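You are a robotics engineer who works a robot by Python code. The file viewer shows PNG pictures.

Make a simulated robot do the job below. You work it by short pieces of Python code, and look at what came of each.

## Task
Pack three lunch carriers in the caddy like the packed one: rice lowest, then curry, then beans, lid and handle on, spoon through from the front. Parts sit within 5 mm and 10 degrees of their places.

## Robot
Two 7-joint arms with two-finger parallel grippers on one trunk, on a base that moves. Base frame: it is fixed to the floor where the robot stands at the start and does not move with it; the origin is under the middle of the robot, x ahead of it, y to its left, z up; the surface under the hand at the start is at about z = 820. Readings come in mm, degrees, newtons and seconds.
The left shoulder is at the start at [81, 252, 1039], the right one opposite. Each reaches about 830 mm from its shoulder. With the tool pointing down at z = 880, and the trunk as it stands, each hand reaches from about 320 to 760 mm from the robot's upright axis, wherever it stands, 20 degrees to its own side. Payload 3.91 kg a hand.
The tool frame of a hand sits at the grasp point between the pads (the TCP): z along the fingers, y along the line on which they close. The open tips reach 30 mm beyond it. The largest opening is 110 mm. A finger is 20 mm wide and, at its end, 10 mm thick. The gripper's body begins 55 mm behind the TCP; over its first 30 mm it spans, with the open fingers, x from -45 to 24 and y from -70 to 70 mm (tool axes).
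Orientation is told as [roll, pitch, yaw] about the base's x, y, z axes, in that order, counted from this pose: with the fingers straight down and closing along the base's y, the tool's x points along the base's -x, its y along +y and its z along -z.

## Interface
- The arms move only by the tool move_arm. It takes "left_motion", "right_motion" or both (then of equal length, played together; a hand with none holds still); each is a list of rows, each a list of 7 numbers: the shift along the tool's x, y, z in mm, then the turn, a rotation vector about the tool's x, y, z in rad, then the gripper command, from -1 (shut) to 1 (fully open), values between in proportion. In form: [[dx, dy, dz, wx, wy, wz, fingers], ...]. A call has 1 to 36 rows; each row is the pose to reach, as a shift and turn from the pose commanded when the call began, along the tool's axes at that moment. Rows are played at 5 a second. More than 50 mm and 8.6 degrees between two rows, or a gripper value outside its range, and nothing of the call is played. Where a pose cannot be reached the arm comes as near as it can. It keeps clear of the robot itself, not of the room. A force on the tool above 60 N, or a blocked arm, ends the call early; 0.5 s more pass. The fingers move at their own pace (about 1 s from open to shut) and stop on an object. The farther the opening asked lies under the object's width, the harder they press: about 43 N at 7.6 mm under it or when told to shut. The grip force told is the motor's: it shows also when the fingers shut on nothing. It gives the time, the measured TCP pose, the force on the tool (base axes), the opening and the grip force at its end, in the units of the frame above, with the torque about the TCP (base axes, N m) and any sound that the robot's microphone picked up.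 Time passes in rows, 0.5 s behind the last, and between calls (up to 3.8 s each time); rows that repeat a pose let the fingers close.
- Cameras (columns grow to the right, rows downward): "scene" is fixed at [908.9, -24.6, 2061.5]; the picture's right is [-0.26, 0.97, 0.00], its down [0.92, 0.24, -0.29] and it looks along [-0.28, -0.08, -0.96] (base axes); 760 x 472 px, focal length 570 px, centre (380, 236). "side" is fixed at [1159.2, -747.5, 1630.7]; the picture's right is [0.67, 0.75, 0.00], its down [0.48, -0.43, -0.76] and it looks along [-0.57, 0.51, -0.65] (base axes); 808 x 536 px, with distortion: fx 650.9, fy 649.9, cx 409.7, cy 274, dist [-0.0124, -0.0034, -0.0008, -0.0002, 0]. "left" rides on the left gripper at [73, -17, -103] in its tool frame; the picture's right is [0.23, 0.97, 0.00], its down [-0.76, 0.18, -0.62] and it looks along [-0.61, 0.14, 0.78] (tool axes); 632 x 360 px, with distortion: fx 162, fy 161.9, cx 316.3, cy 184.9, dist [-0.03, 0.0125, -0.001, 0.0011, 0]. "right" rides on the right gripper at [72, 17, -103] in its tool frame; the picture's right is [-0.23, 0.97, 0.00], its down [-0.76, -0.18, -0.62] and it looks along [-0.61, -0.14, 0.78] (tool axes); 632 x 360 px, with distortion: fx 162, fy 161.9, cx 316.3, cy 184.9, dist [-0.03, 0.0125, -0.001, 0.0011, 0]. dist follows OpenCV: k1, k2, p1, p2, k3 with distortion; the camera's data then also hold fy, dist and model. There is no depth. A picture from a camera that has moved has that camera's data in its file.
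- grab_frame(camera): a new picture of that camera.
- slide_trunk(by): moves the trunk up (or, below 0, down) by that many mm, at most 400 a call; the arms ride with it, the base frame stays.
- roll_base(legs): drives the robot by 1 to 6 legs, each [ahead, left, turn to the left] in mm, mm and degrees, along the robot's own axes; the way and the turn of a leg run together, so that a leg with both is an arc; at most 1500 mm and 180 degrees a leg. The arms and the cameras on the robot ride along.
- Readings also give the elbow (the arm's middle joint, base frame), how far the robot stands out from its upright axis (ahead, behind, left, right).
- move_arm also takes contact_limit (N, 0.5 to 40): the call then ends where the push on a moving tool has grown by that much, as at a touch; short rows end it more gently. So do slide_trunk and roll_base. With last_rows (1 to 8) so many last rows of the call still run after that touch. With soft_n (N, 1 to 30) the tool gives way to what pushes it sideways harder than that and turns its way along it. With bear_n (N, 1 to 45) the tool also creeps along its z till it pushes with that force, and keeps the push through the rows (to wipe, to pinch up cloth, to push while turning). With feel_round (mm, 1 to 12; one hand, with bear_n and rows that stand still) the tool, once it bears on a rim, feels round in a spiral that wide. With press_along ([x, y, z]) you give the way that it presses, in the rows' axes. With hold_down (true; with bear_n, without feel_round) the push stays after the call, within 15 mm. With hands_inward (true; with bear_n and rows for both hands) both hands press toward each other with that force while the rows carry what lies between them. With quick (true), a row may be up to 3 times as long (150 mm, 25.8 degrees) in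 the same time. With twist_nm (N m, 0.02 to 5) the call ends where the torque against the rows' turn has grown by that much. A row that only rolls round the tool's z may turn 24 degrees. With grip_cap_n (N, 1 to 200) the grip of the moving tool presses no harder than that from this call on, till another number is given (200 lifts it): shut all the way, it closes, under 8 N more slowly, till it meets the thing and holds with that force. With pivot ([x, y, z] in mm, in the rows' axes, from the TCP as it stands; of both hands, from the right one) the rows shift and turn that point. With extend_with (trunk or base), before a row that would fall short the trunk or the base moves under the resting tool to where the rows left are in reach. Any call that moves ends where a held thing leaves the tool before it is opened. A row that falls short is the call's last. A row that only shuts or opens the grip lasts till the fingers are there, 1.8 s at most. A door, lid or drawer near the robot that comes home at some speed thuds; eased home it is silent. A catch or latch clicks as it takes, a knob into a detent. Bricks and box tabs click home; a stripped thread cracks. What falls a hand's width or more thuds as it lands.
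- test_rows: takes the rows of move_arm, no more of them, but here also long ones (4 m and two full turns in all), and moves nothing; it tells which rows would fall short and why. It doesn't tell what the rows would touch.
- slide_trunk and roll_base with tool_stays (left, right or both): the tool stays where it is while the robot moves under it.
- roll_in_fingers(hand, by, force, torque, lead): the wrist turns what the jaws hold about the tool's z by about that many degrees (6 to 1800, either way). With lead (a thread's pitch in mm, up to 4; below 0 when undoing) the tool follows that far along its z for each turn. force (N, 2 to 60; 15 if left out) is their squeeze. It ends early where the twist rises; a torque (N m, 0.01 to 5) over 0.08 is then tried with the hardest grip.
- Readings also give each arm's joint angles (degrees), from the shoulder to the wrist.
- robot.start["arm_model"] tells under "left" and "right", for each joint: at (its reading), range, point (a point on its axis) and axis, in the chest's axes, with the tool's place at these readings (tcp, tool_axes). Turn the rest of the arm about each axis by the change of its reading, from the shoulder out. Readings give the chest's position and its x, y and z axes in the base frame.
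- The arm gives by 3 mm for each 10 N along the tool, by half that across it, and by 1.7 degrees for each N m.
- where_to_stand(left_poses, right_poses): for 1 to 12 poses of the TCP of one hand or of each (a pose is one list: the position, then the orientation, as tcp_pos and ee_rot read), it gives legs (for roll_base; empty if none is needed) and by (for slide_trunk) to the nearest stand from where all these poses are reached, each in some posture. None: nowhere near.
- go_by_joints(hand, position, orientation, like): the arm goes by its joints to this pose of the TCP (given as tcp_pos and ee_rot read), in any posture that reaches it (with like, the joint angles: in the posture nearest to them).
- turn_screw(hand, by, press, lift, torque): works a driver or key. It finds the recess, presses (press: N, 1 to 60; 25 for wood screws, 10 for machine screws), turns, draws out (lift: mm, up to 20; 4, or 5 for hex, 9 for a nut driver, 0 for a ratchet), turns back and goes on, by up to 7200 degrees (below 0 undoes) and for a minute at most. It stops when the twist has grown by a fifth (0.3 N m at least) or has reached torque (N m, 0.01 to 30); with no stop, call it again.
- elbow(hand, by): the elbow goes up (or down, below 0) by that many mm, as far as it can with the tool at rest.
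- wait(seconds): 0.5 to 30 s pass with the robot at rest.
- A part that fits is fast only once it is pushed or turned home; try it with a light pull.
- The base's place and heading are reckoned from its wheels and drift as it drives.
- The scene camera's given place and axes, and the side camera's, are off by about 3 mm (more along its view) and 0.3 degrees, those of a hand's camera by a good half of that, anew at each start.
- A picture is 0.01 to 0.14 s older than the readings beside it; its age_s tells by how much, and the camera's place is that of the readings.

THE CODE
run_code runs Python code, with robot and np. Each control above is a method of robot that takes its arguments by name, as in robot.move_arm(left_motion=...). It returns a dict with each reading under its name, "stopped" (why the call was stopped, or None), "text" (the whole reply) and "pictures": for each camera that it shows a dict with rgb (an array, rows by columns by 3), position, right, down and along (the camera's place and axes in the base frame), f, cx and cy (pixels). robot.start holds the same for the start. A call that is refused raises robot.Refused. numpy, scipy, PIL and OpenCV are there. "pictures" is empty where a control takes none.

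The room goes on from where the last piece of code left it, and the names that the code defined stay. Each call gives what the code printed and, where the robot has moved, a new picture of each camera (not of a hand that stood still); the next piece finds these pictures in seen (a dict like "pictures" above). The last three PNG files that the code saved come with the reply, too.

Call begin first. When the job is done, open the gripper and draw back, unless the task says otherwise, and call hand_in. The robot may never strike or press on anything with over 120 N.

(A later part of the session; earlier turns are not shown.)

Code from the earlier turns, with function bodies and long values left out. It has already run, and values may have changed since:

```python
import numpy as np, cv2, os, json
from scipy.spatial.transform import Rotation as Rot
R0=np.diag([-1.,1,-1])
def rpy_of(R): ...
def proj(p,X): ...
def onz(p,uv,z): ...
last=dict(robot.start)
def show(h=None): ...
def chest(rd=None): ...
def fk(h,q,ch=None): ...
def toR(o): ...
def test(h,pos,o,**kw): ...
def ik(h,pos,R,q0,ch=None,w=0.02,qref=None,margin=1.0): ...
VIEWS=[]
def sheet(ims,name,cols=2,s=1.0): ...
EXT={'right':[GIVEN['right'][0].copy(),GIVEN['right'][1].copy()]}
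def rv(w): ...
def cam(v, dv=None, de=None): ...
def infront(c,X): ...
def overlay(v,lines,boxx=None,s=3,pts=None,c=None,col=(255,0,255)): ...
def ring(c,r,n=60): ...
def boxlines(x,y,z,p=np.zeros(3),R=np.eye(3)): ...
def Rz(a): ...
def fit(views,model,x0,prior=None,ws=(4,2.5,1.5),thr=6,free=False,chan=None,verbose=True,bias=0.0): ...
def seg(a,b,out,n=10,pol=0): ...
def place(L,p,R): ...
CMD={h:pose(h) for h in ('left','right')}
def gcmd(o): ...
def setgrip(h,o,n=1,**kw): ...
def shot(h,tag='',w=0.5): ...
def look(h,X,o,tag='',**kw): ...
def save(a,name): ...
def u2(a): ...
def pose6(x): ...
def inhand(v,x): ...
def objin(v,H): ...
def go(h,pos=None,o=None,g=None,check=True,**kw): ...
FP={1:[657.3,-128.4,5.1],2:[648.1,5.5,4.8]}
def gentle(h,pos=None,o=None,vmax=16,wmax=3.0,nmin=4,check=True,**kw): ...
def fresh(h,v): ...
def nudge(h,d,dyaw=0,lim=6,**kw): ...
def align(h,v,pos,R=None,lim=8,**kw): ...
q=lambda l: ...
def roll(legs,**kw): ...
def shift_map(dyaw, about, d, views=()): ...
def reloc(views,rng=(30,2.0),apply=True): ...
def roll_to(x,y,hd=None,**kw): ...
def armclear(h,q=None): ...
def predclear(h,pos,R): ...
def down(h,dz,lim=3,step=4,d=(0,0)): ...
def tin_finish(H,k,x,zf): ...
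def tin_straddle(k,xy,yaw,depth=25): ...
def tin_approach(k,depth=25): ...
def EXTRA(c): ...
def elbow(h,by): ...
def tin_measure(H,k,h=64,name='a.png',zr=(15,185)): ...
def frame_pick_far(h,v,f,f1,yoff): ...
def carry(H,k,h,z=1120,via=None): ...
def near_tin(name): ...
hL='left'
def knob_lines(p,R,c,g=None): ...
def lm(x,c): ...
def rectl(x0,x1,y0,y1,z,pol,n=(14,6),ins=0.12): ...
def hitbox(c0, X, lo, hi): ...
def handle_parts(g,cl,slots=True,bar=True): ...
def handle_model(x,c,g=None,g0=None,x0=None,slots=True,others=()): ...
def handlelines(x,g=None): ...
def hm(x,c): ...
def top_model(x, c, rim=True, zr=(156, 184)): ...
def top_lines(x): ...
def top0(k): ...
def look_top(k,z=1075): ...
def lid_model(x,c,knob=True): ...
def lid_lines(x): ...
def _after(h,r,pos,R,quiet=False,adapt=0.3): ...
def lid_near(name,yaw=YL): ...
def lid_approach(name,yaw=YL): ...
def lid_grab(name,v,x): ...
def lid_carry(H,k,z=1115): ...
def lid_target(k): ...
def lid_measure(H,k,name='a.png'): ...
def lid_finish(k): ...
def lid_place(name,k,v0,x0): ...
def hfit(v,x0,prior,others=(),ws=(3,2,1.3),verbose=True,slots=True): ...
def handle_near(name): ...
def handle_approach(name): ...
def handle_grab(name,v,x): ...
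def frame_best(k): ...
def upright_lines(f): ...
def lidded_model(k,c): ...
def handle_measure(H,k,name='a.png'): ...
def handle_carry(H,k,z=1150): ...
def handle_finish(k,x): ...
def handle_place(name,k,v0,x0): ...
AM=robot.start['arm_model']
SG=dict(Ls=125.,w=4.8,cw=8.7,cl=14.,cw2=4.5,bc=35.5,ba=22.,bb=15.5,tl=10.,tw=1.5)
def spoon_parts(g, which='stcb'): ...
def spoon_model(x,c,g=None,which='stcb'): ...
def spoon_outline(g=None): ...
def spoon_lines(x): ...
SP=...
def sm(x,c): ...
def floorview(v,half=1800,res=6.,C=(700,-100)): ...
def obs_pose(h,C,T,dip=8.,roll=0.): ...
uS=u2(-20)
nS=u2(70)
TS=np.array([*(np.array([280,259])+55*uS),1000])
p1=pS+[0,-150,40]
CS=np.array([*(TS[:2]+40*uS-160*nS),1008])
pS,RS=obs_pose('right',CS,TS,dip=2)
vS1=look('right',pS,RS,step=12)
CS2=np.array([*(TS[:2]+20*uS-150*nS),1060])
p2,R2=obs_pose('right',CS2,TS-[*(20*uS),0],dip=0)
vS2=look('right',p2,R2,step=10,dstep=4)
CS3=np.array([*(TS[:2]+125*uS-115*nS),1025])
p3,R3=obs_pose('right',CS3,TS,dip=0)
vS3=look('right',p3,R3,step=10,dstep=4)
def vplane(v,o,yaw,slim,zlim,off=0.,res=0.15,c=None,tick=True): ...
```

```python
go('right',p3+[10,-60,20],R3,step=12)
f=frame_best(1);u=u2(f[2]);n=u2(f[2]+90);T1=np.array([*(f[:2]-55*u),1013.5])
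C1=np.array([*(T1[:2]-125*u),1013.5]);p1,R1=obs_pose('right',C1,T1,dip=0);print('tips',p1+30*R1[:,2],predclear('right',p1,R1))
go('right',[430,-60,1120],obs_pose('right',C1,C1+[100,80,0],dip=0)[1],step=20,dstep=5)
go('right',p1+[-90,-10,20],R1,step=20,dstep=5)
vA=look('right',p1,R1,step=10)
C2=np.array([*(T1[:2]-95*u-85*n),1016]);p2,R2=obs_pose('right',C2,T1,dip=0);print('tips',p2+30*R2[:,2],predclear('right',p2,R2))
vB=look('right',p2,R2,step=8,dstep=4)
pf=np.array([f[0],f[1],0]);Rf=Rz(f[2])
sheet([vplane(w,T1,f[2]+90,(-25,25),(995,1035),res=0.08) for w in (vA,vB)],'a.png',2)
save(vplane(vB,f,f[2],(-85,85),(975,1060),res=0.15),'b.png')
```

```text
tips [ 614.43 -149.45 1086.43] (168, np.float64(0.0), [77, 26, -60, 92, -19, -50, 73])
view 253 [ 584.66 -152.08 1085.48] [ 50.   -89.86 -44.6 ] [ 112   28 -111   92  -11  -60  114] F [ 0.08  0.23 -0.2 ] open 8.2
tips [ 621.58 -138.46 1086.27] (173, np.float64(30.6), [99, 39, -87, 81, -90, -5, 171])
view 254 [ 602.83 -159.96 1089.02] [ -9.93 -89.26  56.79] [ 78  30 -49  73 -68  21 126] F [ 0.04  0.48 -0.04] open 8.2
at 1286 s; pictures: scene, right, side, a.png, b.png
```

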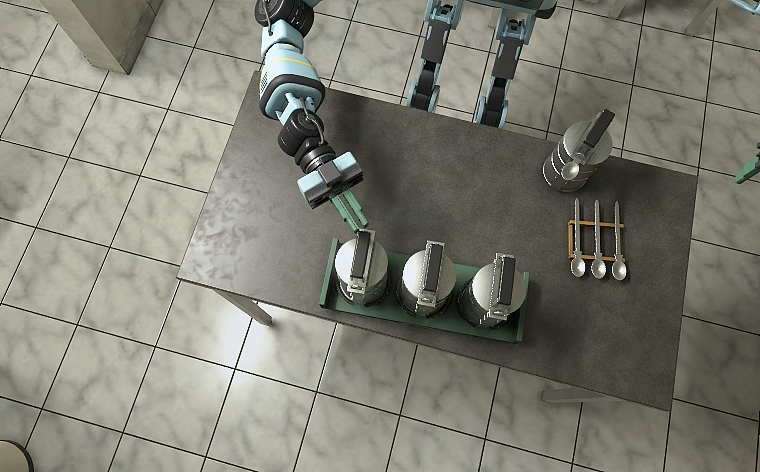

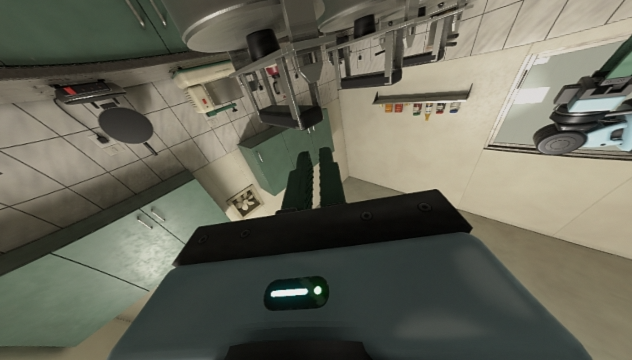

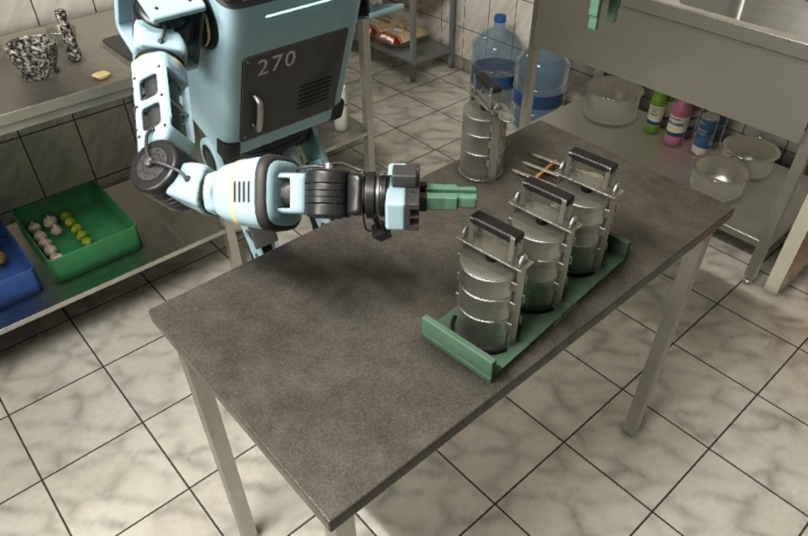

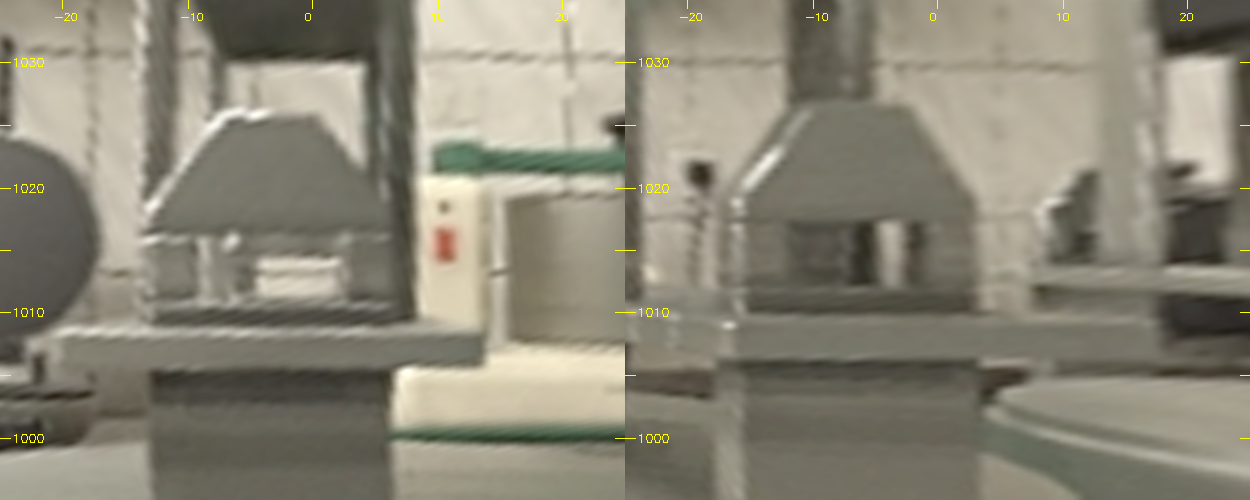

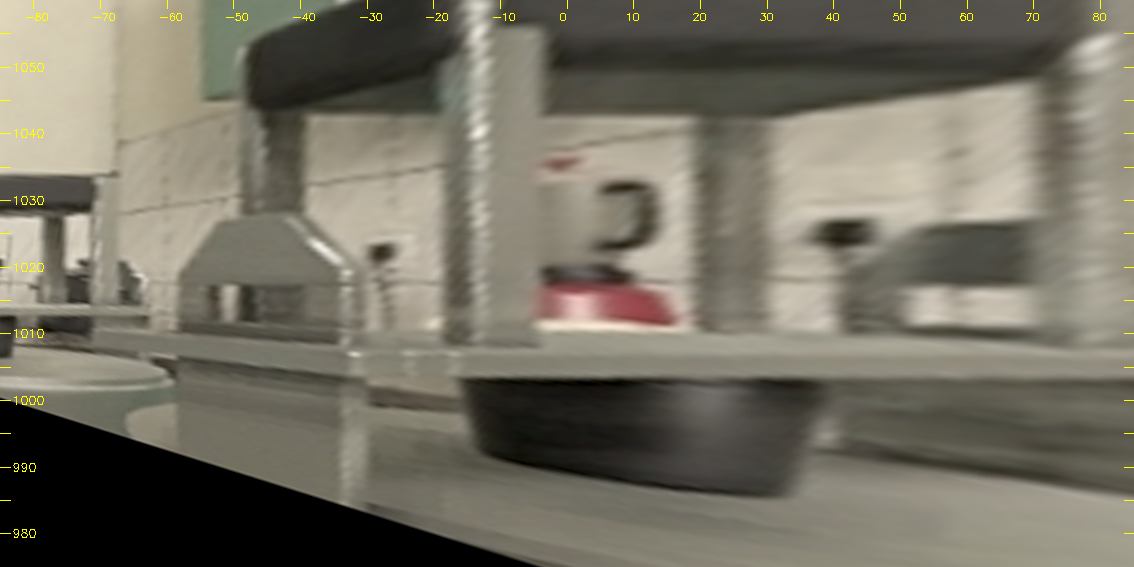

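```python
go('right',p2+[-70,-60,40],R2,step=15)
go('right',[380,-300,1160],[0,0,150],step=20,dstep=5)
go('right',[330,-290,1160],[0,0,172],step=20,dstep=5,g=1.0)
go(hL,[340,290,1160],[0,0,0],step=22,g=1.0)
show('right');show('left');print(last['stands out'],last['right_elbow'],last['left_elbow'])
```

```text
right pos [ 330.15 -291.21 1159.8 ] rot [  0.     0.2  172.11] F [0.5 0.2 0.6] T [0.0, 0.02, 0.02] open 109.6 gf 0.1 q [126, 52, -82, 107, -75, 106, 66]
left pos [ 342.18  287.92 1158.6 ] rot [0.3  0.1  0.21] F [0.7 1.3 0.3] T [-0.02, 0.01, -0.03] open 109.9 gf 0.1 q [124, 57, -82, 104, 102, -108, 49]
[544.0, 280.0, 587.0, 566.0] [ 148.44 -524.43 1262.  ] [ 128.73  488.38 1250.8 ]
at 1300 s; pictures: scene, right, left, side
```

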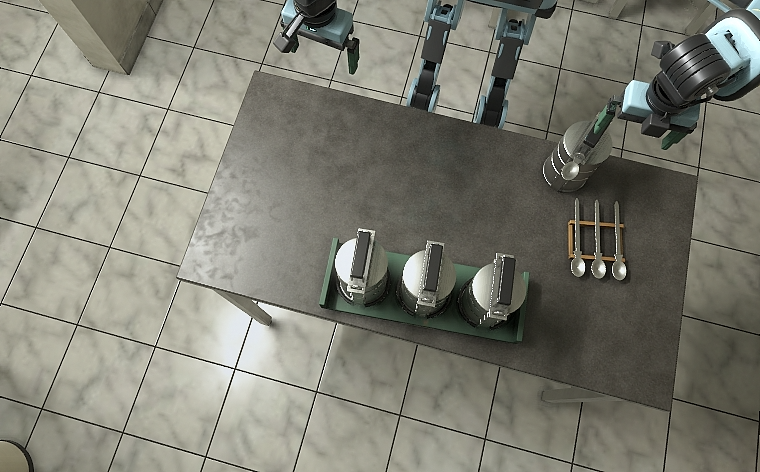

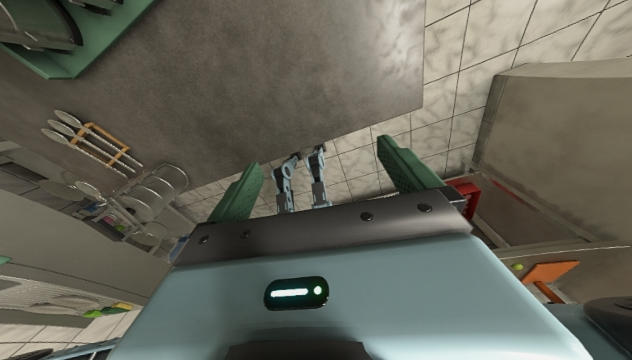

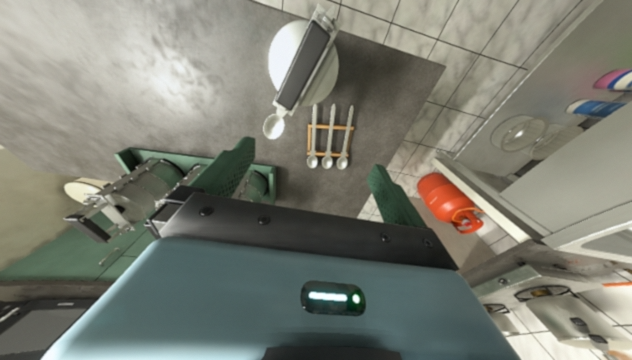

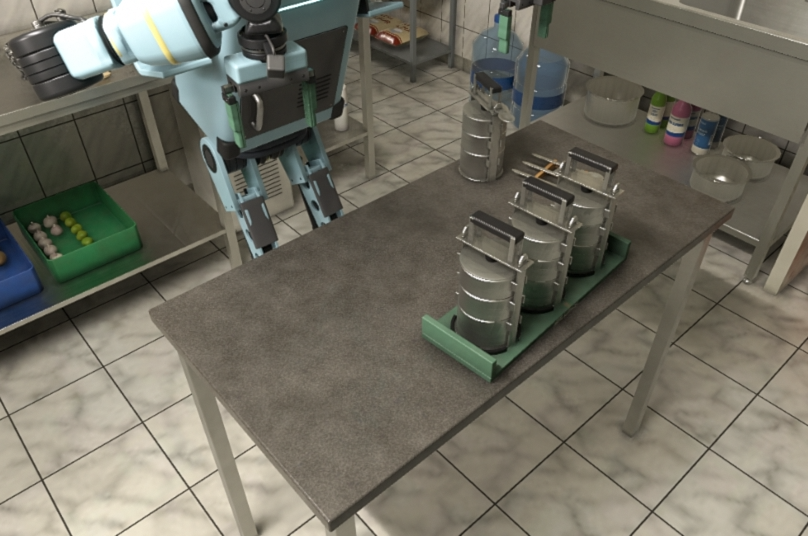

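```python
def roll_xy(x,y,**kw):
    r=roll_to(x,y,None,**kw);assert not r['stopped'],r['stopped'];return r
def turn_to(hd):
    b=last['robot x, y, heading'];r=roll([[0.,0.,float((hd-b[2]+180)%360-180)]]);assert not r['stopped'],r['stopped'];return r
roll_xy(-125,-780);roll_xy(100,-910);roll_xy(490,-910);turn_to(90)
def tablelines(): return boxlines([210,755],[-535,562],[818,818])+[ring([*FP[k][:2],987],51) for k in FP]+sum([boxlines([-43,43],[-11,11],[1052,1052],np.array([*FP[k][:2],0]),Rz(FP[k][2])) for k in FP],[])
vl=shot('left');vr=shot('right')
sheet([overlay(vl,tablelines(),None,1.3),overlay(vr,tablelines(),None,1.3)],'a.png',2)
```

```text
base [-127.97 -802.04    0.01] stopped None out [544.0, 280.0, 587.0, 566.0]
base [  94.71 -907.46    0.01] stopped None out [545.0, 280.0, 587.0, 566.0]
base [ 486.05 -913.7    -0.49] stopped None out [543.0, 280.0, 588.0, 566.0]
base [ 486.04 -913.1    91.91] stopped None out [544.0, 280.0, 588.0, 565.0]
view 255 [ 153.88 -468.31 1158.62] [ 0.2   0.17 92.36] [ 124   57  -82  104  102 -108   49] F [ 0.03 -0.26  0.17] open 109.9
view 256 [ 734.22 -459.18 1160.17] [  0.06   0.21 -95.75] [126  52 -82 107 -75 106  66] F [ 0.01 -0.56 -0.17] open 109.6
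at 1318 s; pictures: scene, right, left, side, a.png
```

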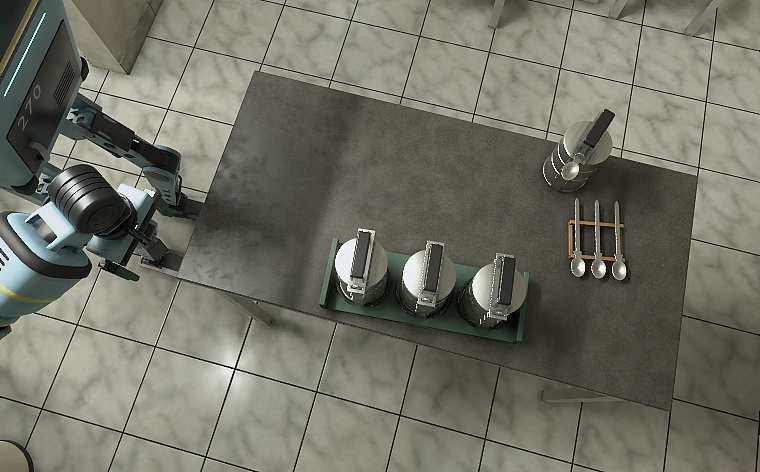

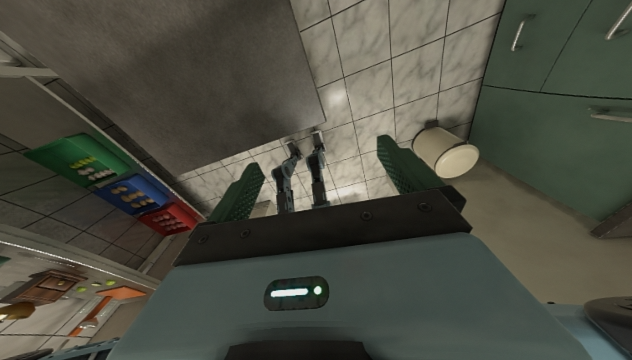

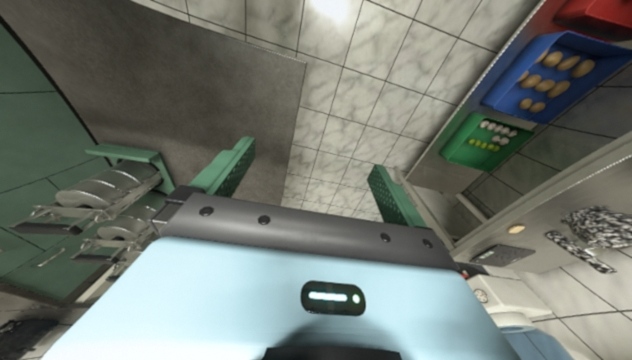

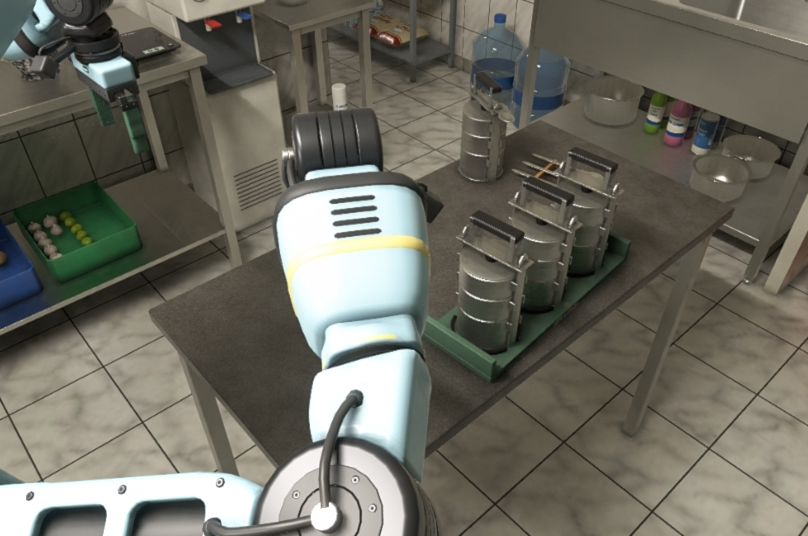

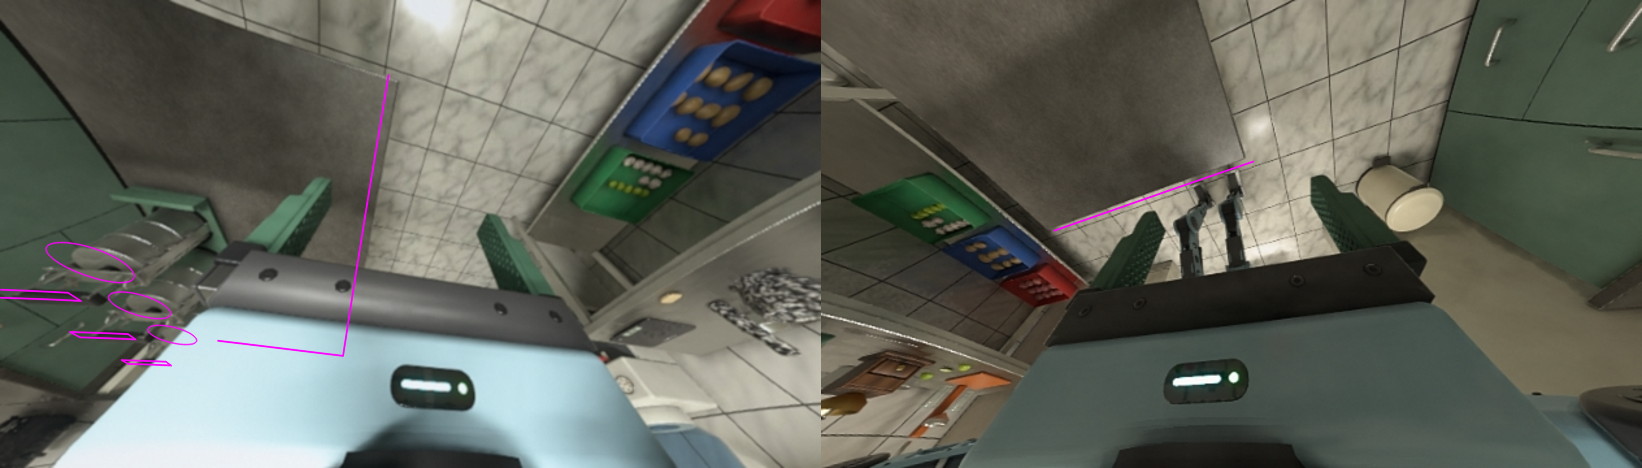

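```python
roll_xy(800,-935);roll_xy(1090,-770);turn_to(135);roll_xy(1180,-400);turn_to(180);roll_xy(1170,0)
vl=shot('left');vr=shot('right')
def tablelines():
    L=[np.linspace(a,b,30) for a,b in [([210,-535,818],[755,-535,818]),([755,-535,818],[755,562,818]),([755,562,818],[210,562,818]),([210,562,818],[210,-535,818])]]
    L=sum([[l[i:i+2] for i in range(29)] for l in L],[])
    return L+[ring([*FP[k][:2],987],51) for k in FP]+sum([boxlines([-43,43],[-11,11],[1054,1054],np.array([*FP[k][:2],0]),Rz(FP[k][2])) for k in FP],[])+sum([spoon_lines(SP[n]) for n in SP],[])
sheet([overlay(vl,tablelines(),None,1.4),overlay(vr,tablelines(),None,1.4)],'a.png',2)
```

```text
base [ 789.46 -936.85   92.21] stopped None out [544.0, 280.0, 588.0, 565.0]
base [1088.49 -764.35   92.91] stopped None out [544.0, 280.0, 588.0, 565.0]
base [1088.98 -768.34  135.71] stopped None out [544.0, 280.0, 587.0, 566.0]
base [1178.06 -400.11  135.91] stopped None out [544.0, 280.0, 588.0, 565.0]
base [1178.21 -397.8   180.21] stopped None out [544.0, 280.0, 588.0, 565.0]
base [1163.62   -5.43  180.41] stopped None out [544.0, 280.0, 587.0, 567.0]
view 257 [ 714.21 -327.94 1158.26] [   0.21    0.13 -179.29] [ 124   57  -82  104  102 -108   49] F [ 0.22  0.43 -0.06] open 109.9
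view 258 [ 720.57  251.42 1159.32] [ 0.03  0.21 -7.31] [126  52 -82 107 -75 106  66] F [-0.13 -0.39  0.08] open 109.6
at 1338 s; pictures: scene, right, left, side, a.png
```

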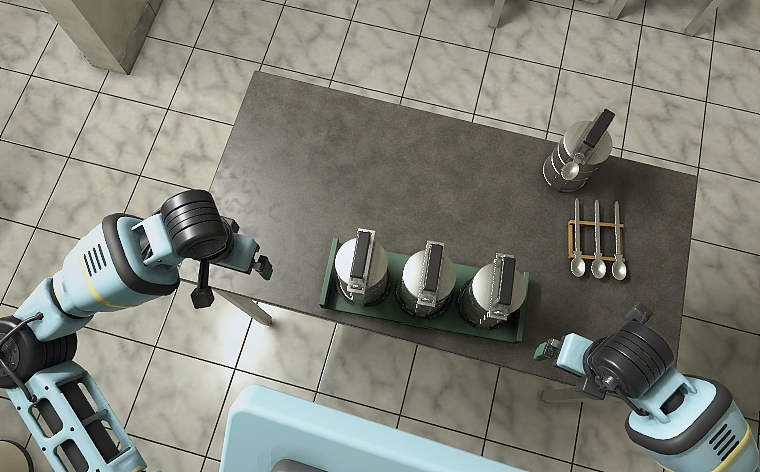

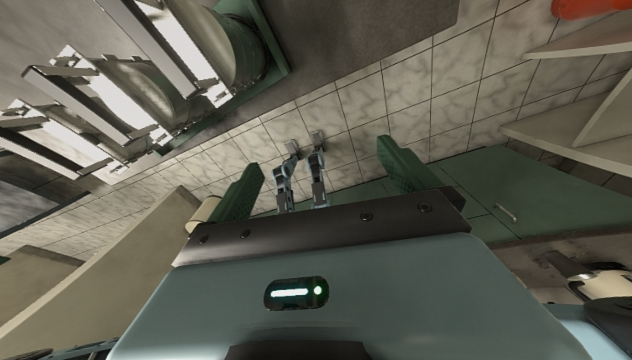

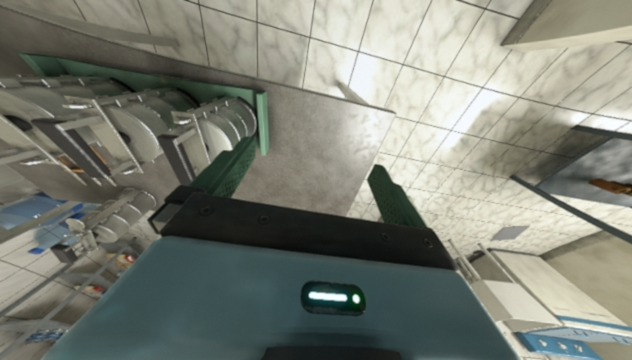

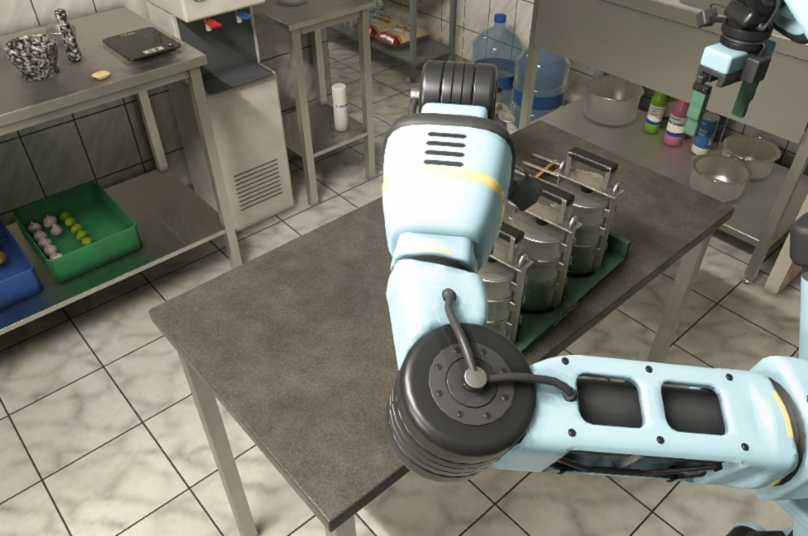

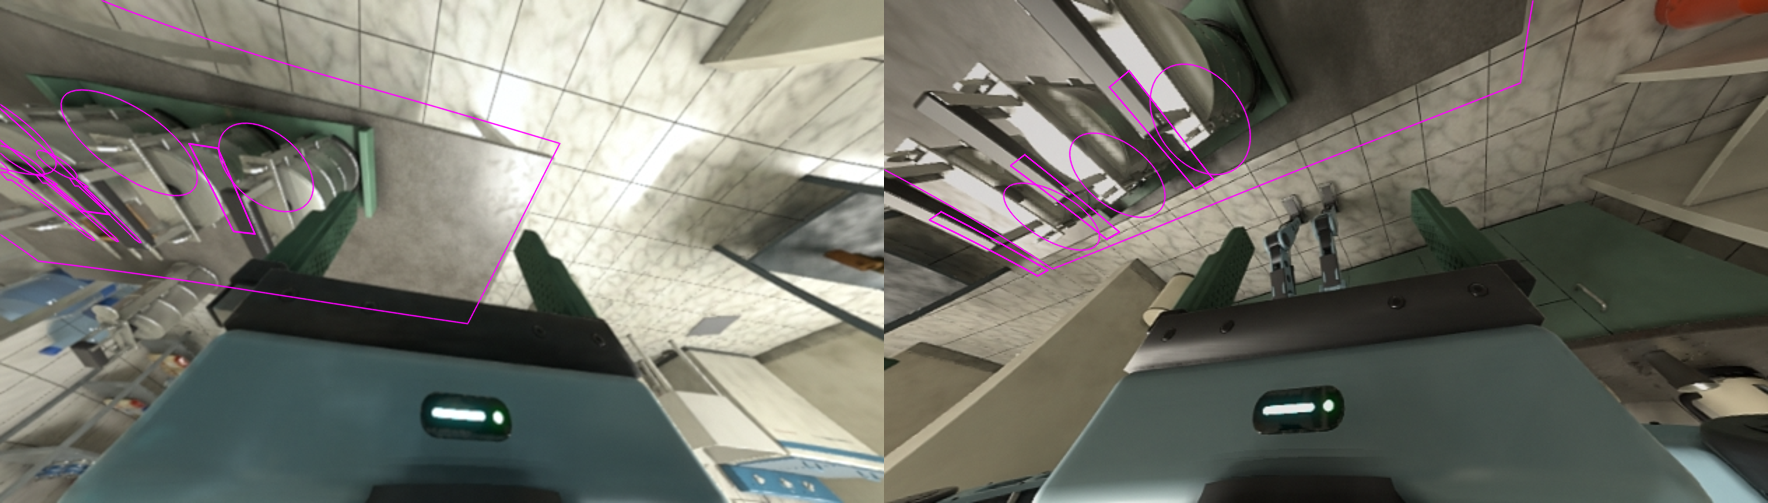

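```python
TB=[210.,755.,-535.,562.,818.]
def table_model(t,c,maxd=650):
    L=[]
    for X,Xo,pol in [seg([t[0],t[2]+15,t[4]],[t[0],t[3]-15,t[4]],[-1,0,0],90,1),seg([t[1],t[2]+15,t[4]],[t[1],t[3]-15,t[4]],[1,0,0],90,1),seg([t[0]+15,t[2],t[4]],[t[1]-15,t[2],t[4]],[0,-1,0],45,1),seg([t[0]+15,t[3],t[4]],[t[1]-15,t[3],t[4]],[0,1,0],45,1)]:
        o=(Xo-X)[0];X0=X.copy()
        # an edge seen from outside shows its side face: leave it out
        if (c['position']-X[0])@o>-5: X=X+[0,0,-9000];Xo=Xo+[0,0,-9000]
        L.append((X,Xo,pol))
    return L
old=[VIEWS[i] for i in (184,185,187,198,200,230,232,233,153,155,141,164,214,229,177,179)]
tb=fit(old,table_model,[210,755,-535,562,818],prior=[15,15,15,15,2],ws=(6,4,2,1.5),thr=10)
TB=list(tb)
A=np.array([onz(cam(vl),[395,111],818),onz(cam(vr),[457,23.5],818)]);A=A.reshape(2,-1)[:,:2];B=np.array([[TB[1],TB[2]],[TB[1],TB[3]]])
da=np.degrees(np.arctan2(*(B[1]-B[0])[::-1])-np.arctan2(*(A[1]-A[0])[::-1]));print(A,B,da,np.linalg.norm(A[1]-A[0]),np.linalg.norm(B[1]-B[0]))
shift_map(da,A.mean(0),B.mean(0)-A.mean(0),[vl,vr])
sheet([overlay(vl,tablelines(),None,1.4),overlay(vr,tablelines(),None,1.4)],'a.png',2)
```

```text
fit [ 209.36  758.08 -535.89  561.46  816.14] sd [0.4  0.17 0.11 0.5  0.3 ] n 439 q 0.22
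[[ 733.11 -535.57]
 [ 696.09  558.02]] [[ 758.08 -535.89]
 [ 758.08  561.46]] -1.9391329998729057 1094.2174756772736 1097.3488024219841
ODO -0.63 [34.59 25.16  0.  ] base [1206.27  -19.25  178.47]
at 1338 s; pictures: a.png
```

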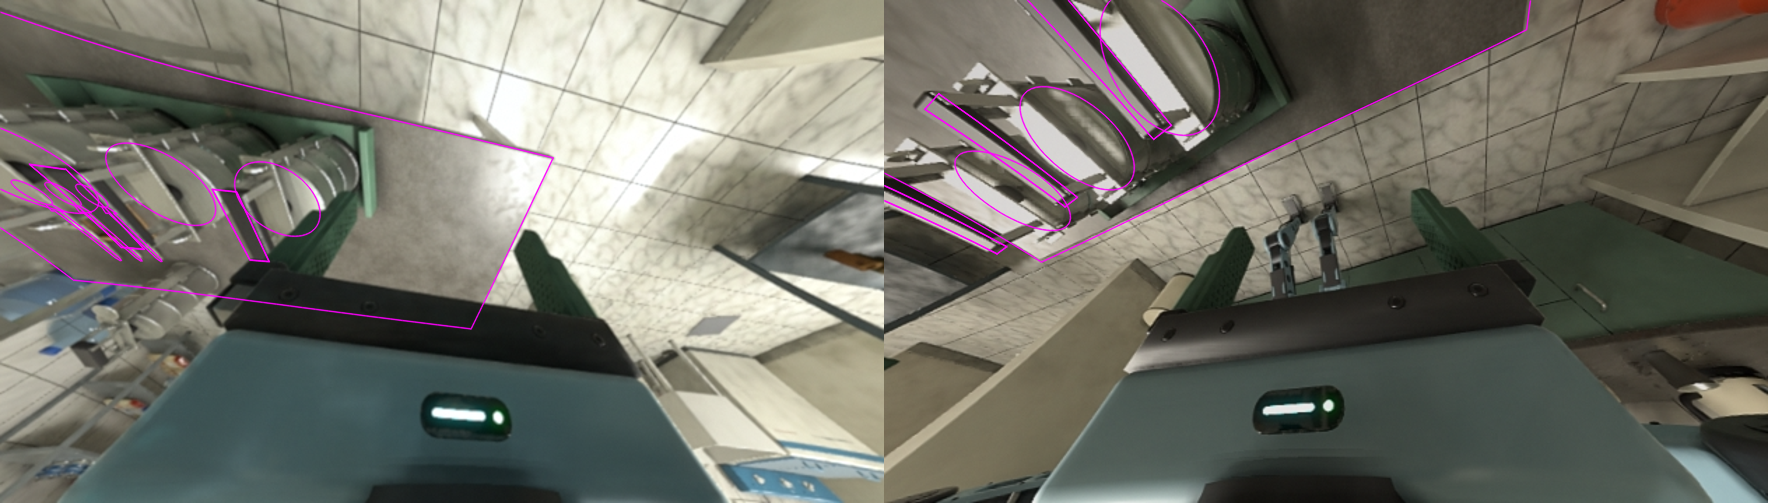

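```python
TABLE_SP={'s1','s2','s3'}
def EXTRA(c):
    L=table_model(TB,c)
    for n in sorted(TABLE_SP):
        if np.linalg.norm(c['position']-SP[n][:3])<450: L+=spoon_model(SP[n],c,which='sb')
    return L
reloc([vl,vr],rng=(9,1))
b=last['robot x, y, heading'];c_,C_=chest();crel=Rz(-b[2])@(c_-[b[0],b[1],0]);Crel=Rz(-b[2])@C_
def chest_at(x,y,hd,dz=0): return np.array([x,y,dz])+Rz(hd)@crel,Rz(hd)@Crel
ZS=1014.2
def bowl_xy(k,s): f=frame_best(k);return f[:2]+(s+SG['bc'])*u2(f[2])
def obsC(k,du=55,dn=-135,z=1016,tu=55):
    f=frame_best(k);u=u2(f[2]);n=u2(f[2]+90);T=np.array([*(f[:2]+tu*u),ZS]);return np.array([*(f[:2]+(55+du)*u+dn*n),z]),T
qR=[126,52,-82,107,-75,106,66];qL=[90,20,-70,80,60,-40,-60]
for k,st in [(3,(1200,90,180)),(3,(1170,150,180)),(3,(1120,170,180)),(2,(1200,-40,180)),(2,(1180,20,180)),(1,(1210,-170,180)),(1,(1190,-110,180))]:
    ch=chest_at(*st);f=frame_best(k);o=[]
    for s in (55+127+25,56.5):
        q,e=ik('right',[*bowl_xy(k,s),ZS+20],toR([0,0,f[2]]),qR,ch);o.append((np.round(q).astype(int).tolist(),round(e,1)))
    p,R=obs_pose('left',*obsC(k),dip=0);q,e=ik('left',p,R,qL,ch);o.append((np.round(q).astype(int).tolist(),round(e,1),np.round(fk('left',q,ch)[2][3]).tolist()))
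    print(k,st,o)
for st in [(1120,170,180),(1050,150,180),(1000,100,180)]:
    ch=chest_at(*st)
    print(st,[ (lambda r:(np.round(r[0]).astype(int).tolist(),round(r[1],1)))(ik('right',[*(np.array(SP[n][:2])+36*u2(10)),856],toR([0,0,10]),qR,ch)) for n in ('s1','s3')])
print(np.round(AM['left']['range']).tolist())
```

```text
coarse [-3. -6.  0.] 1058 median 275
map seen at [-2.43 -8.8  -0.26]
ODO -0.37 [36.79 28.73  0.  ] base [1208.66  -10.44  178.73]
3 (1200, 90, 180) [([114, 27, -88, 128, -85, 91, 96], np.float64(0.0)), ([113, 21, -89, 96, -87, 92, 70], np.float64(0.0)), ([56, 24, -40, 114, 62, -32, -13], np.float64(0.0), [959.0, -283.0, 955.0])]
3 (1170, 150, 180) [([114, 15, -88, 125, -85, 90, 105], np.float64(0.0)), ([114, 13, -89, 96, -86, 91, 78], np.float64(0.0)), ([53, 39, -40, 122, 70, -26, -13], np.float64(0.0), [961.0, -295.0, 979.0])]
3 (1120, 170, 180) [([115, 8, -88, 129, -84, 89, 116], np.float64(0.0)), ([114, 11, -89, 103, -86, 91, 87], np.float64(0.0)), ([43, 42, -33, 133, 66, -28, -10], np.float64(0.0), [954.0, -294.0, 967.0])]
2 (1200, -40, 180) [([114, 26, -88, 130, -85, 91, 99], np.float64(0.0)), ([113, 22, -89, 98, -87, 92, 72], np.float64(0.0)), ([54, 25, -39, 116, 61, -33, -12], np.float64(0.0), [967.0, -416.0, 950.0])]
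2 (1180, 20, 180) [([114, 14, -88, 125, -85, 90, 106], np.float64(0.0)), ([114, 13, -89, 95, -86, 91, 78], np.float64(0.0)), ([54, 40, -41, 123, 71, -25, -13], np.float64(0.0), [971.0, -431.0, 984.0])]
1 (1210, -170, 180) [([114, 26, -88, 129, -85, 91, 98], np.float64(0.0)), ([113, 21, -89, 98, -87, 92, 72], np.float64(0.0)), ([53, 25, -39, 117, 61, -33, -12], np.float64(0.0), [979.0, -546.0, 948.0])]
1 (1190, -110, 180) [([114, 14, -88, 124, -85, 90, 105], np.float64(0.0)), ([114, 12, -89, 95, -86, 91, 78], np.float64(0.0)), ([53, 40, -40, 123, 71, -25, -13], np.float64(0.0), [984.0, -562.0, 982.0])]
(1120, 170, 180) [([98, 16, -96, 53, -94, 76, 29], np.float64(0.0)), ([98, 22, -95, 50, -92, 75, 18], np.float64(0.0))]
(1050, 150, 180) [([98, 29, -97, 80, -98, 76, 42], np.float64(0.0)), ([98, 37, -97, 77, -96, 74, 31], np.float64(0.0))]
(1000, 100, 180) [([98, 41, -98, 95, -101, 75, 46], np.float64(0.0)), ([98, 49, -98, 90, -98, 73, 33], np.float64(0.0))]
[[-66.0, 170.0], [-23.0, 147.0], [-147.0, 147.0], [2.0, 144.0], [-164.0, 164.0], [-115.0, 115.0], [-172.0, 172.0]]
at 1338 s; pictures: none, as the robot has not moved
```

```python
b=last['robot x, y, heading'];roll([[0.,0.,float(180-b[2])]]);roll_xy(1135,170)
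vl=shot('left');vr=shot('right');reloc([vl,vr],rng=(12,1.5))
hR='right'
def bowl_of(x): p,R=pose6(x);return p+R@[SG['bc'],0,0]
def spoon_near(name):
    x0=np.array(SP[name]);B=bowl_of(x0);o=[0,0,x0[5]];p0=CMD[hR][0]
    if p0[2]<1100: go(hR,[p0[0],p0[1],1120],CMD[hR][1],step=15)
    print('pred',predclear(hR,[*B[:2],856],o))
    go(hR,[B[0]+25,B[1]+15,1110],o,g=gcmd(36),step=25)
    go(hR,[*B[:2],960],o,step=20)
    v=look(hR,[*B[:2],900],o,step=12)
    def all_sp(y,c):
        L=[];R=Rz(y[2]);C=np.array([*B[:2],0])
        for n in sorted(TABLE_SP): L+=place(spoon_model(SP[n],c,which='scb'),C-R@C+[y[0],y[1],0],R)
        return L
    y=fit([v],all_sp,[0,0,0],prior=[5,5,1.5],ws=(5,3,2,1.5))
    x=x0.copy();x[:3]=(Rz(y[2])@(x0[:3]-[*B[:2],0]))+[B[0]+y[0],B[1]+y[1],0];x[5]+=y[2]
    x=spfit(v,x,[1.5,1.5,.3,.2,.2,1]);save(overlay(v,spoon_lines(x),(200,0,420,200),3.5),'a.png');return v,x
def spfit(v,x0,prior,which='scb',ws=(2.5,1.5),verbose=True): return fit([v],lambda x,c:spoon_model(x,c,which=which),x0,prior=prior,ws=ws,verbose=verbose)
vt,xt=spoon_near('s1');print(np.array(SP['s1']),armclear(hR))
```

```text
base [1212.64  -13.56 -179.77] stopped None out [544.0, 280.0, 588.0, 565.0]
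base [1131.3   166.57  179.63] stopped None out [545.0, 280.0, 586.0, 567.0]
view 259 [ 678.82 -148.15 1158.47] [  0.23   0.14 179.9 ] [ 124   57  -82  104  102 -108   49] F [0.66 0.37 0.33] open 109.9
view 260 [ 693.79  430.49 1160.11] [-0.09  0.22 -8.14] [126  52 -82 107 -75 106  66] F [0.29 0.1  0.07] open 109.6
coarse [1.55 5.56 0.5 ] 1482 median 391
map seen at [ 0.95  0.47 -0.03]
ODO -0.34 [35.9  27.76  0.  ] base [1137.43  162.45  179.76]
pred (111, np.float64(0.0), [98, 12, -96, 46, -93, 76, 24])
view 261 [510.09 319.7  899.34] [0.1  0.09 9.87] [100  15 -92  52 -95  81  27] F [ 0.28 -0.02  0.32] open 35.3
fit [ 1.9  -1.07  0.12] sd [0.13 0.1  0.09] n 221 q 0.19
fit [473.37 312.11 836.26  -0.    -0.28   9.96] sd [0.23 0.1  0.29 0.2  0.19 0.13] n 80 q 0.06
[471.52 313.65 836.26   0.    -0.28  10.04] 129.39427987311433
at 1349 s; pictures: scene, right, left, side, a.png
```

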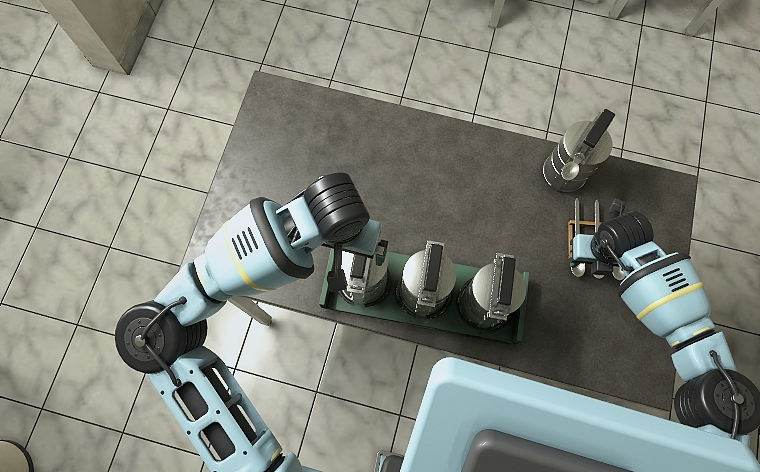

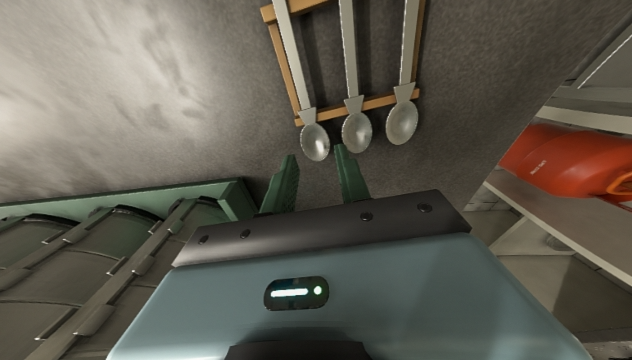

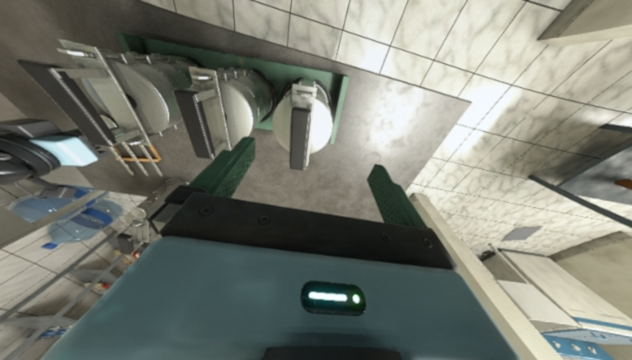

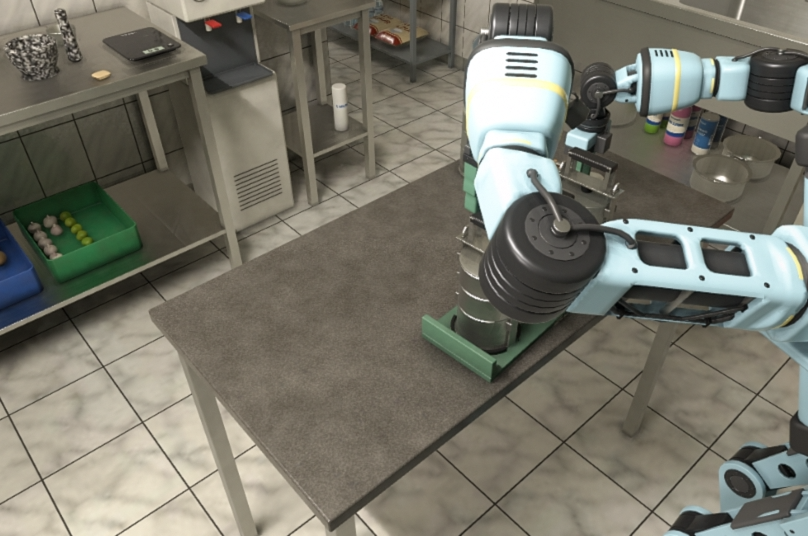

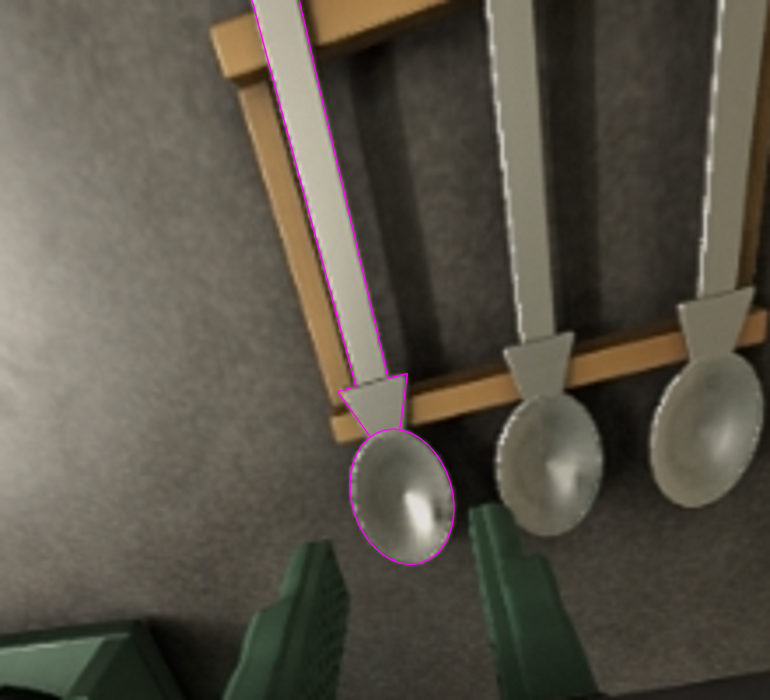

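```python
def spoon_straddle(v,x,side,op=36.5):
    yaw=x[5];n=u2(yaw+90);off=side*0.5*n
    setgrip(hR,op+4);setgrip(hR,op)
    align(hR,v,[*(bowl_of(x)[:2]+off),874],[0,0,yaw],step=8)
    for i in range(3):
        v=shot(hR);x=spfit(v,x,[2,2,.3,.2,.2,.5],ws=(3.5,2,1.5));d=bowl_of(x)[:2]+off-cam(v)['tool'][0][:2];print('bowl - tool',d@u2(yaw),d@n,'yaw',x[5]-rpy_of(cam(v)['tool'][1])[2])
        assert np.linalg.norm(d)<4
        if abs(d@n)<0.7 or i==2: break
        nudge(hR,[*(d*0.85),-2],step=2)
    ok=down(hR,cam(v)['tool'][0][2]-(x[2]+21),lim=2.5,step=1.5,d=d*0.5)
    v=shot(hR);x=spfit(v,x,[2,2,.3,.2,.2,.5],ws=(3.5,2,1.5));d=bowl_of(x)-cam(v)['tool'][0];print('bowl - tool',d[:2]@u2(yaw),d[:2]@n,d[2],ok)
    save(overlay(v,spoon_lines(x),(220,0,420,200),3.5),'a.png');return v,x
vt,xt=spoon_straddle(vt,xt,-1)
```

```text
align by [ -1.23  -1.88 -25.34] [-0.08 -0.11  0.08]
view 262 [507.29 317.46 875.68] [ 0.1   0.04 10.36] [ 98  13 -92  48 -96  79  25] F [0.21 0.02 0.27] open 36.6
fit [473.72 310.46 836.28   0.    -0.31  10.  ] sd [0.22 0.1  0.28 0.2  0.19 0.13] n 72 q 0.06
bowl - tool 1.6687041614500049 -1.5639970652065014 yaw -0.3596274204255856
view 263 [508.99 317.26 873.39] [ 0.11 -0.05 10.4 ] [ 98  13 -92  49 -96  79  25] F [ 0.29 -0.14  0.1 ] open 36.6
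fit [473.61 311.18 836.28   0.    -0.33  10.03] sd [0.23 0.1  0.28 0.2  0.19 0.14] n 68 q 0.06
bowl - tool 0.04327166477189711 -0.3247192437517462 yaw -0.3625327729297947
down 16.106531354665208 ok [506.05 317.34 856.7 ] F [-0.4 -0.5  0.2] T [0.02, -0.04, -0.01]
view 264 [507.47 316.98 856.24] [ 0.14 -0.01 10.34] [ 97  12 -92  46 -96  77  24] F [ 0.24 -0.12 -0.2 ] open 36.6
fit [473.14 311.43 836.25   0.01  -0.35   9.99] sd [0.21 0.1  0.28 0.2  0.19 0.14] n 60 q 0.07
bowl - tool 1.1718839741649092 0.4971766324937429 -19.771005203644677 True
at 1357 s; pictures: scene, right, side, a.png
```

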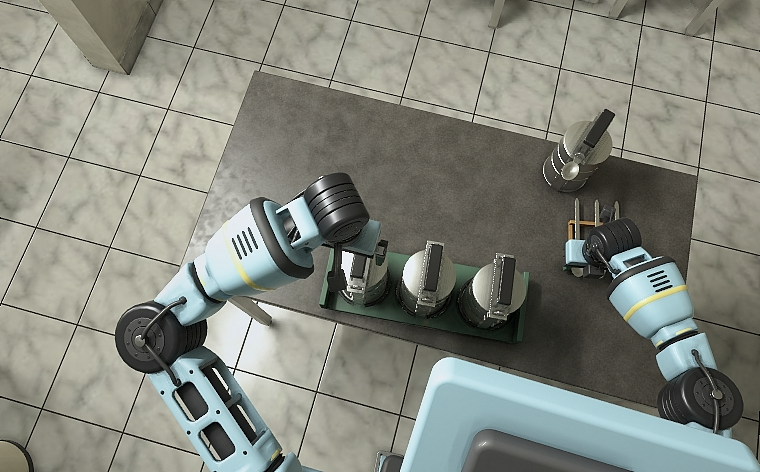

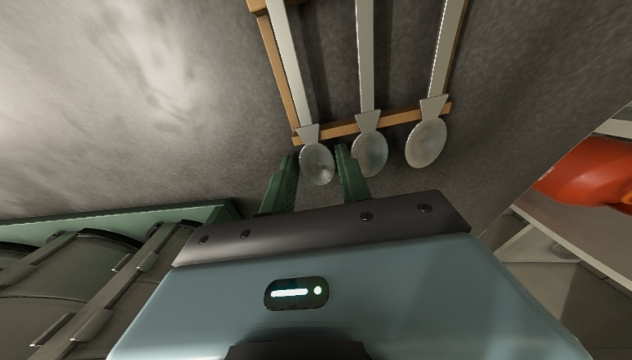

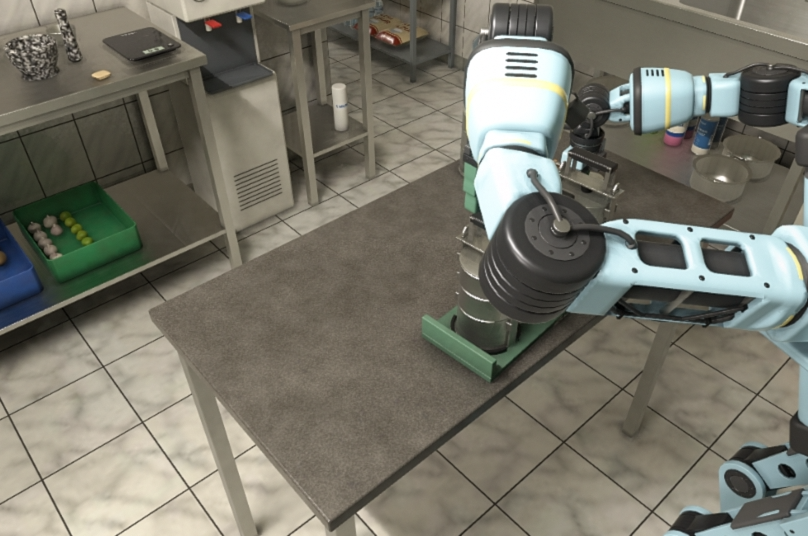

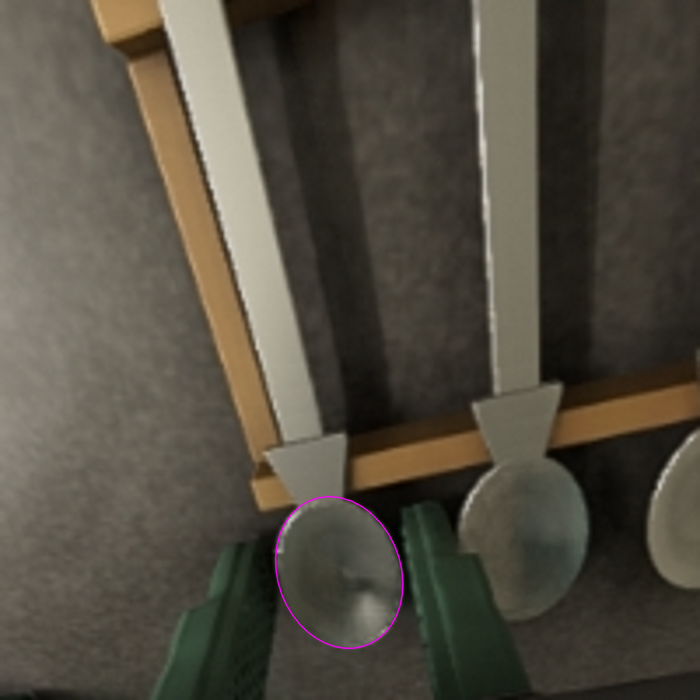

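```python
def spoon_lines(x):
    p,R=pose6(x);P,B=spoon_outline();out=[p+B@R.T]
    for a,b in zip(P[:-1],P[1:]):
        m=max(2,int(np.linalg.norm(b-a)/10)+1);Q=np.linspace(a,b,m);out+=[p+Q[i:i+2]@R.T for i in range(m-1)]
    return out
def spoon_grab(name,v,x):
    fresh(hR,v);H0=inhand(v,x)
    setgrip(hR,0,3,grip_cap_n=7);show(hR);setgrip(hR,0,2,grip_cap_n=200);show(hR)
    assert 26<last['right_opening']<34,'no bowl in hand'
    TABLE_SP.discard(name)
    v1=shot(hR);x1=spfit(v1,objin(v1,H0),[1.5,1.5,.5,1,.5,1.5],ws=(3,2,1.5));H1=inhand(v1,x1)
    gentle(hR,CMD[hR][0]+[0,0,12],vmax=3)
    v2=shot(hR);x2=spfit(v2,objin(v2,H1),[1,1,.7,1,2,1],ws=(3,2,1.5));H2=inhand(v2,x2)
    for H in (H0,H1,H2): print('H',H[0],Rot.from_matrix(R0@H[1]).as_euler('xyz',degrees=True))
    sheet([overlay(w,spoon_lines(y),(240,0,380,200),3.5) for w,y in ((v1,x1),(v2,x2))],'a.png',2);return H2,v2
HS,vg=spoon_grab('s1',vt,xt)
```

```text
right pos [506.05 317.54 856.9 ] rot [ 0.1   0.   10.36] F [-0.3 -0.3 -0.5] T [-0.02, -0.03, -0.05] open 29.7 gf 10.3 q [97, 12, -92, 46, -96, 77, 24]
right pos [506.05 317.54 856.9 ] rot [ 0.1   0.   10.36] F [-0.2  0.1  0.5] T [-0.04, 0.01, 0.02] open 28.6 gf 38.1 q [97, 12, -92, 46, -96, 77, 24]
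view 265 [507.31 317.01 856.51] [ 0.14  0.04 10.33] [ 97  12 -92  46 -96  77  24] F [ 0.09  0.38 -0.53] open 28.3
fit [472.92 310.98 836.42   0.03  -0.32   9.4 ] sd [0.26 0.15 0.44 0.96 0.37 0.21] n 50 q 0.06
view 266 [508.08 316.03 869.06] [ 0.09 -0.02 10.35] [ 98  13 -92  48 -96  78  25] F [-0.16 -0.14 -0.3 ] open 28.3
fit [473.71 309.87 848.84  -0.03  -0.63   9.35] sd [0.28 0.15 0.61 0.96 0.56 0.21] n 50 q 0.04
H [34.77  0.66 19.99] [-0.13 -0.34 -0.35]
H [34.9   0.18 20.11] [-0.11 -0.36 -0.93]
H [34.92  0.09 20.21] [-0.12 -0.61 -0.99]
at 1362 s; pictures: scene, right, side, a.png
```

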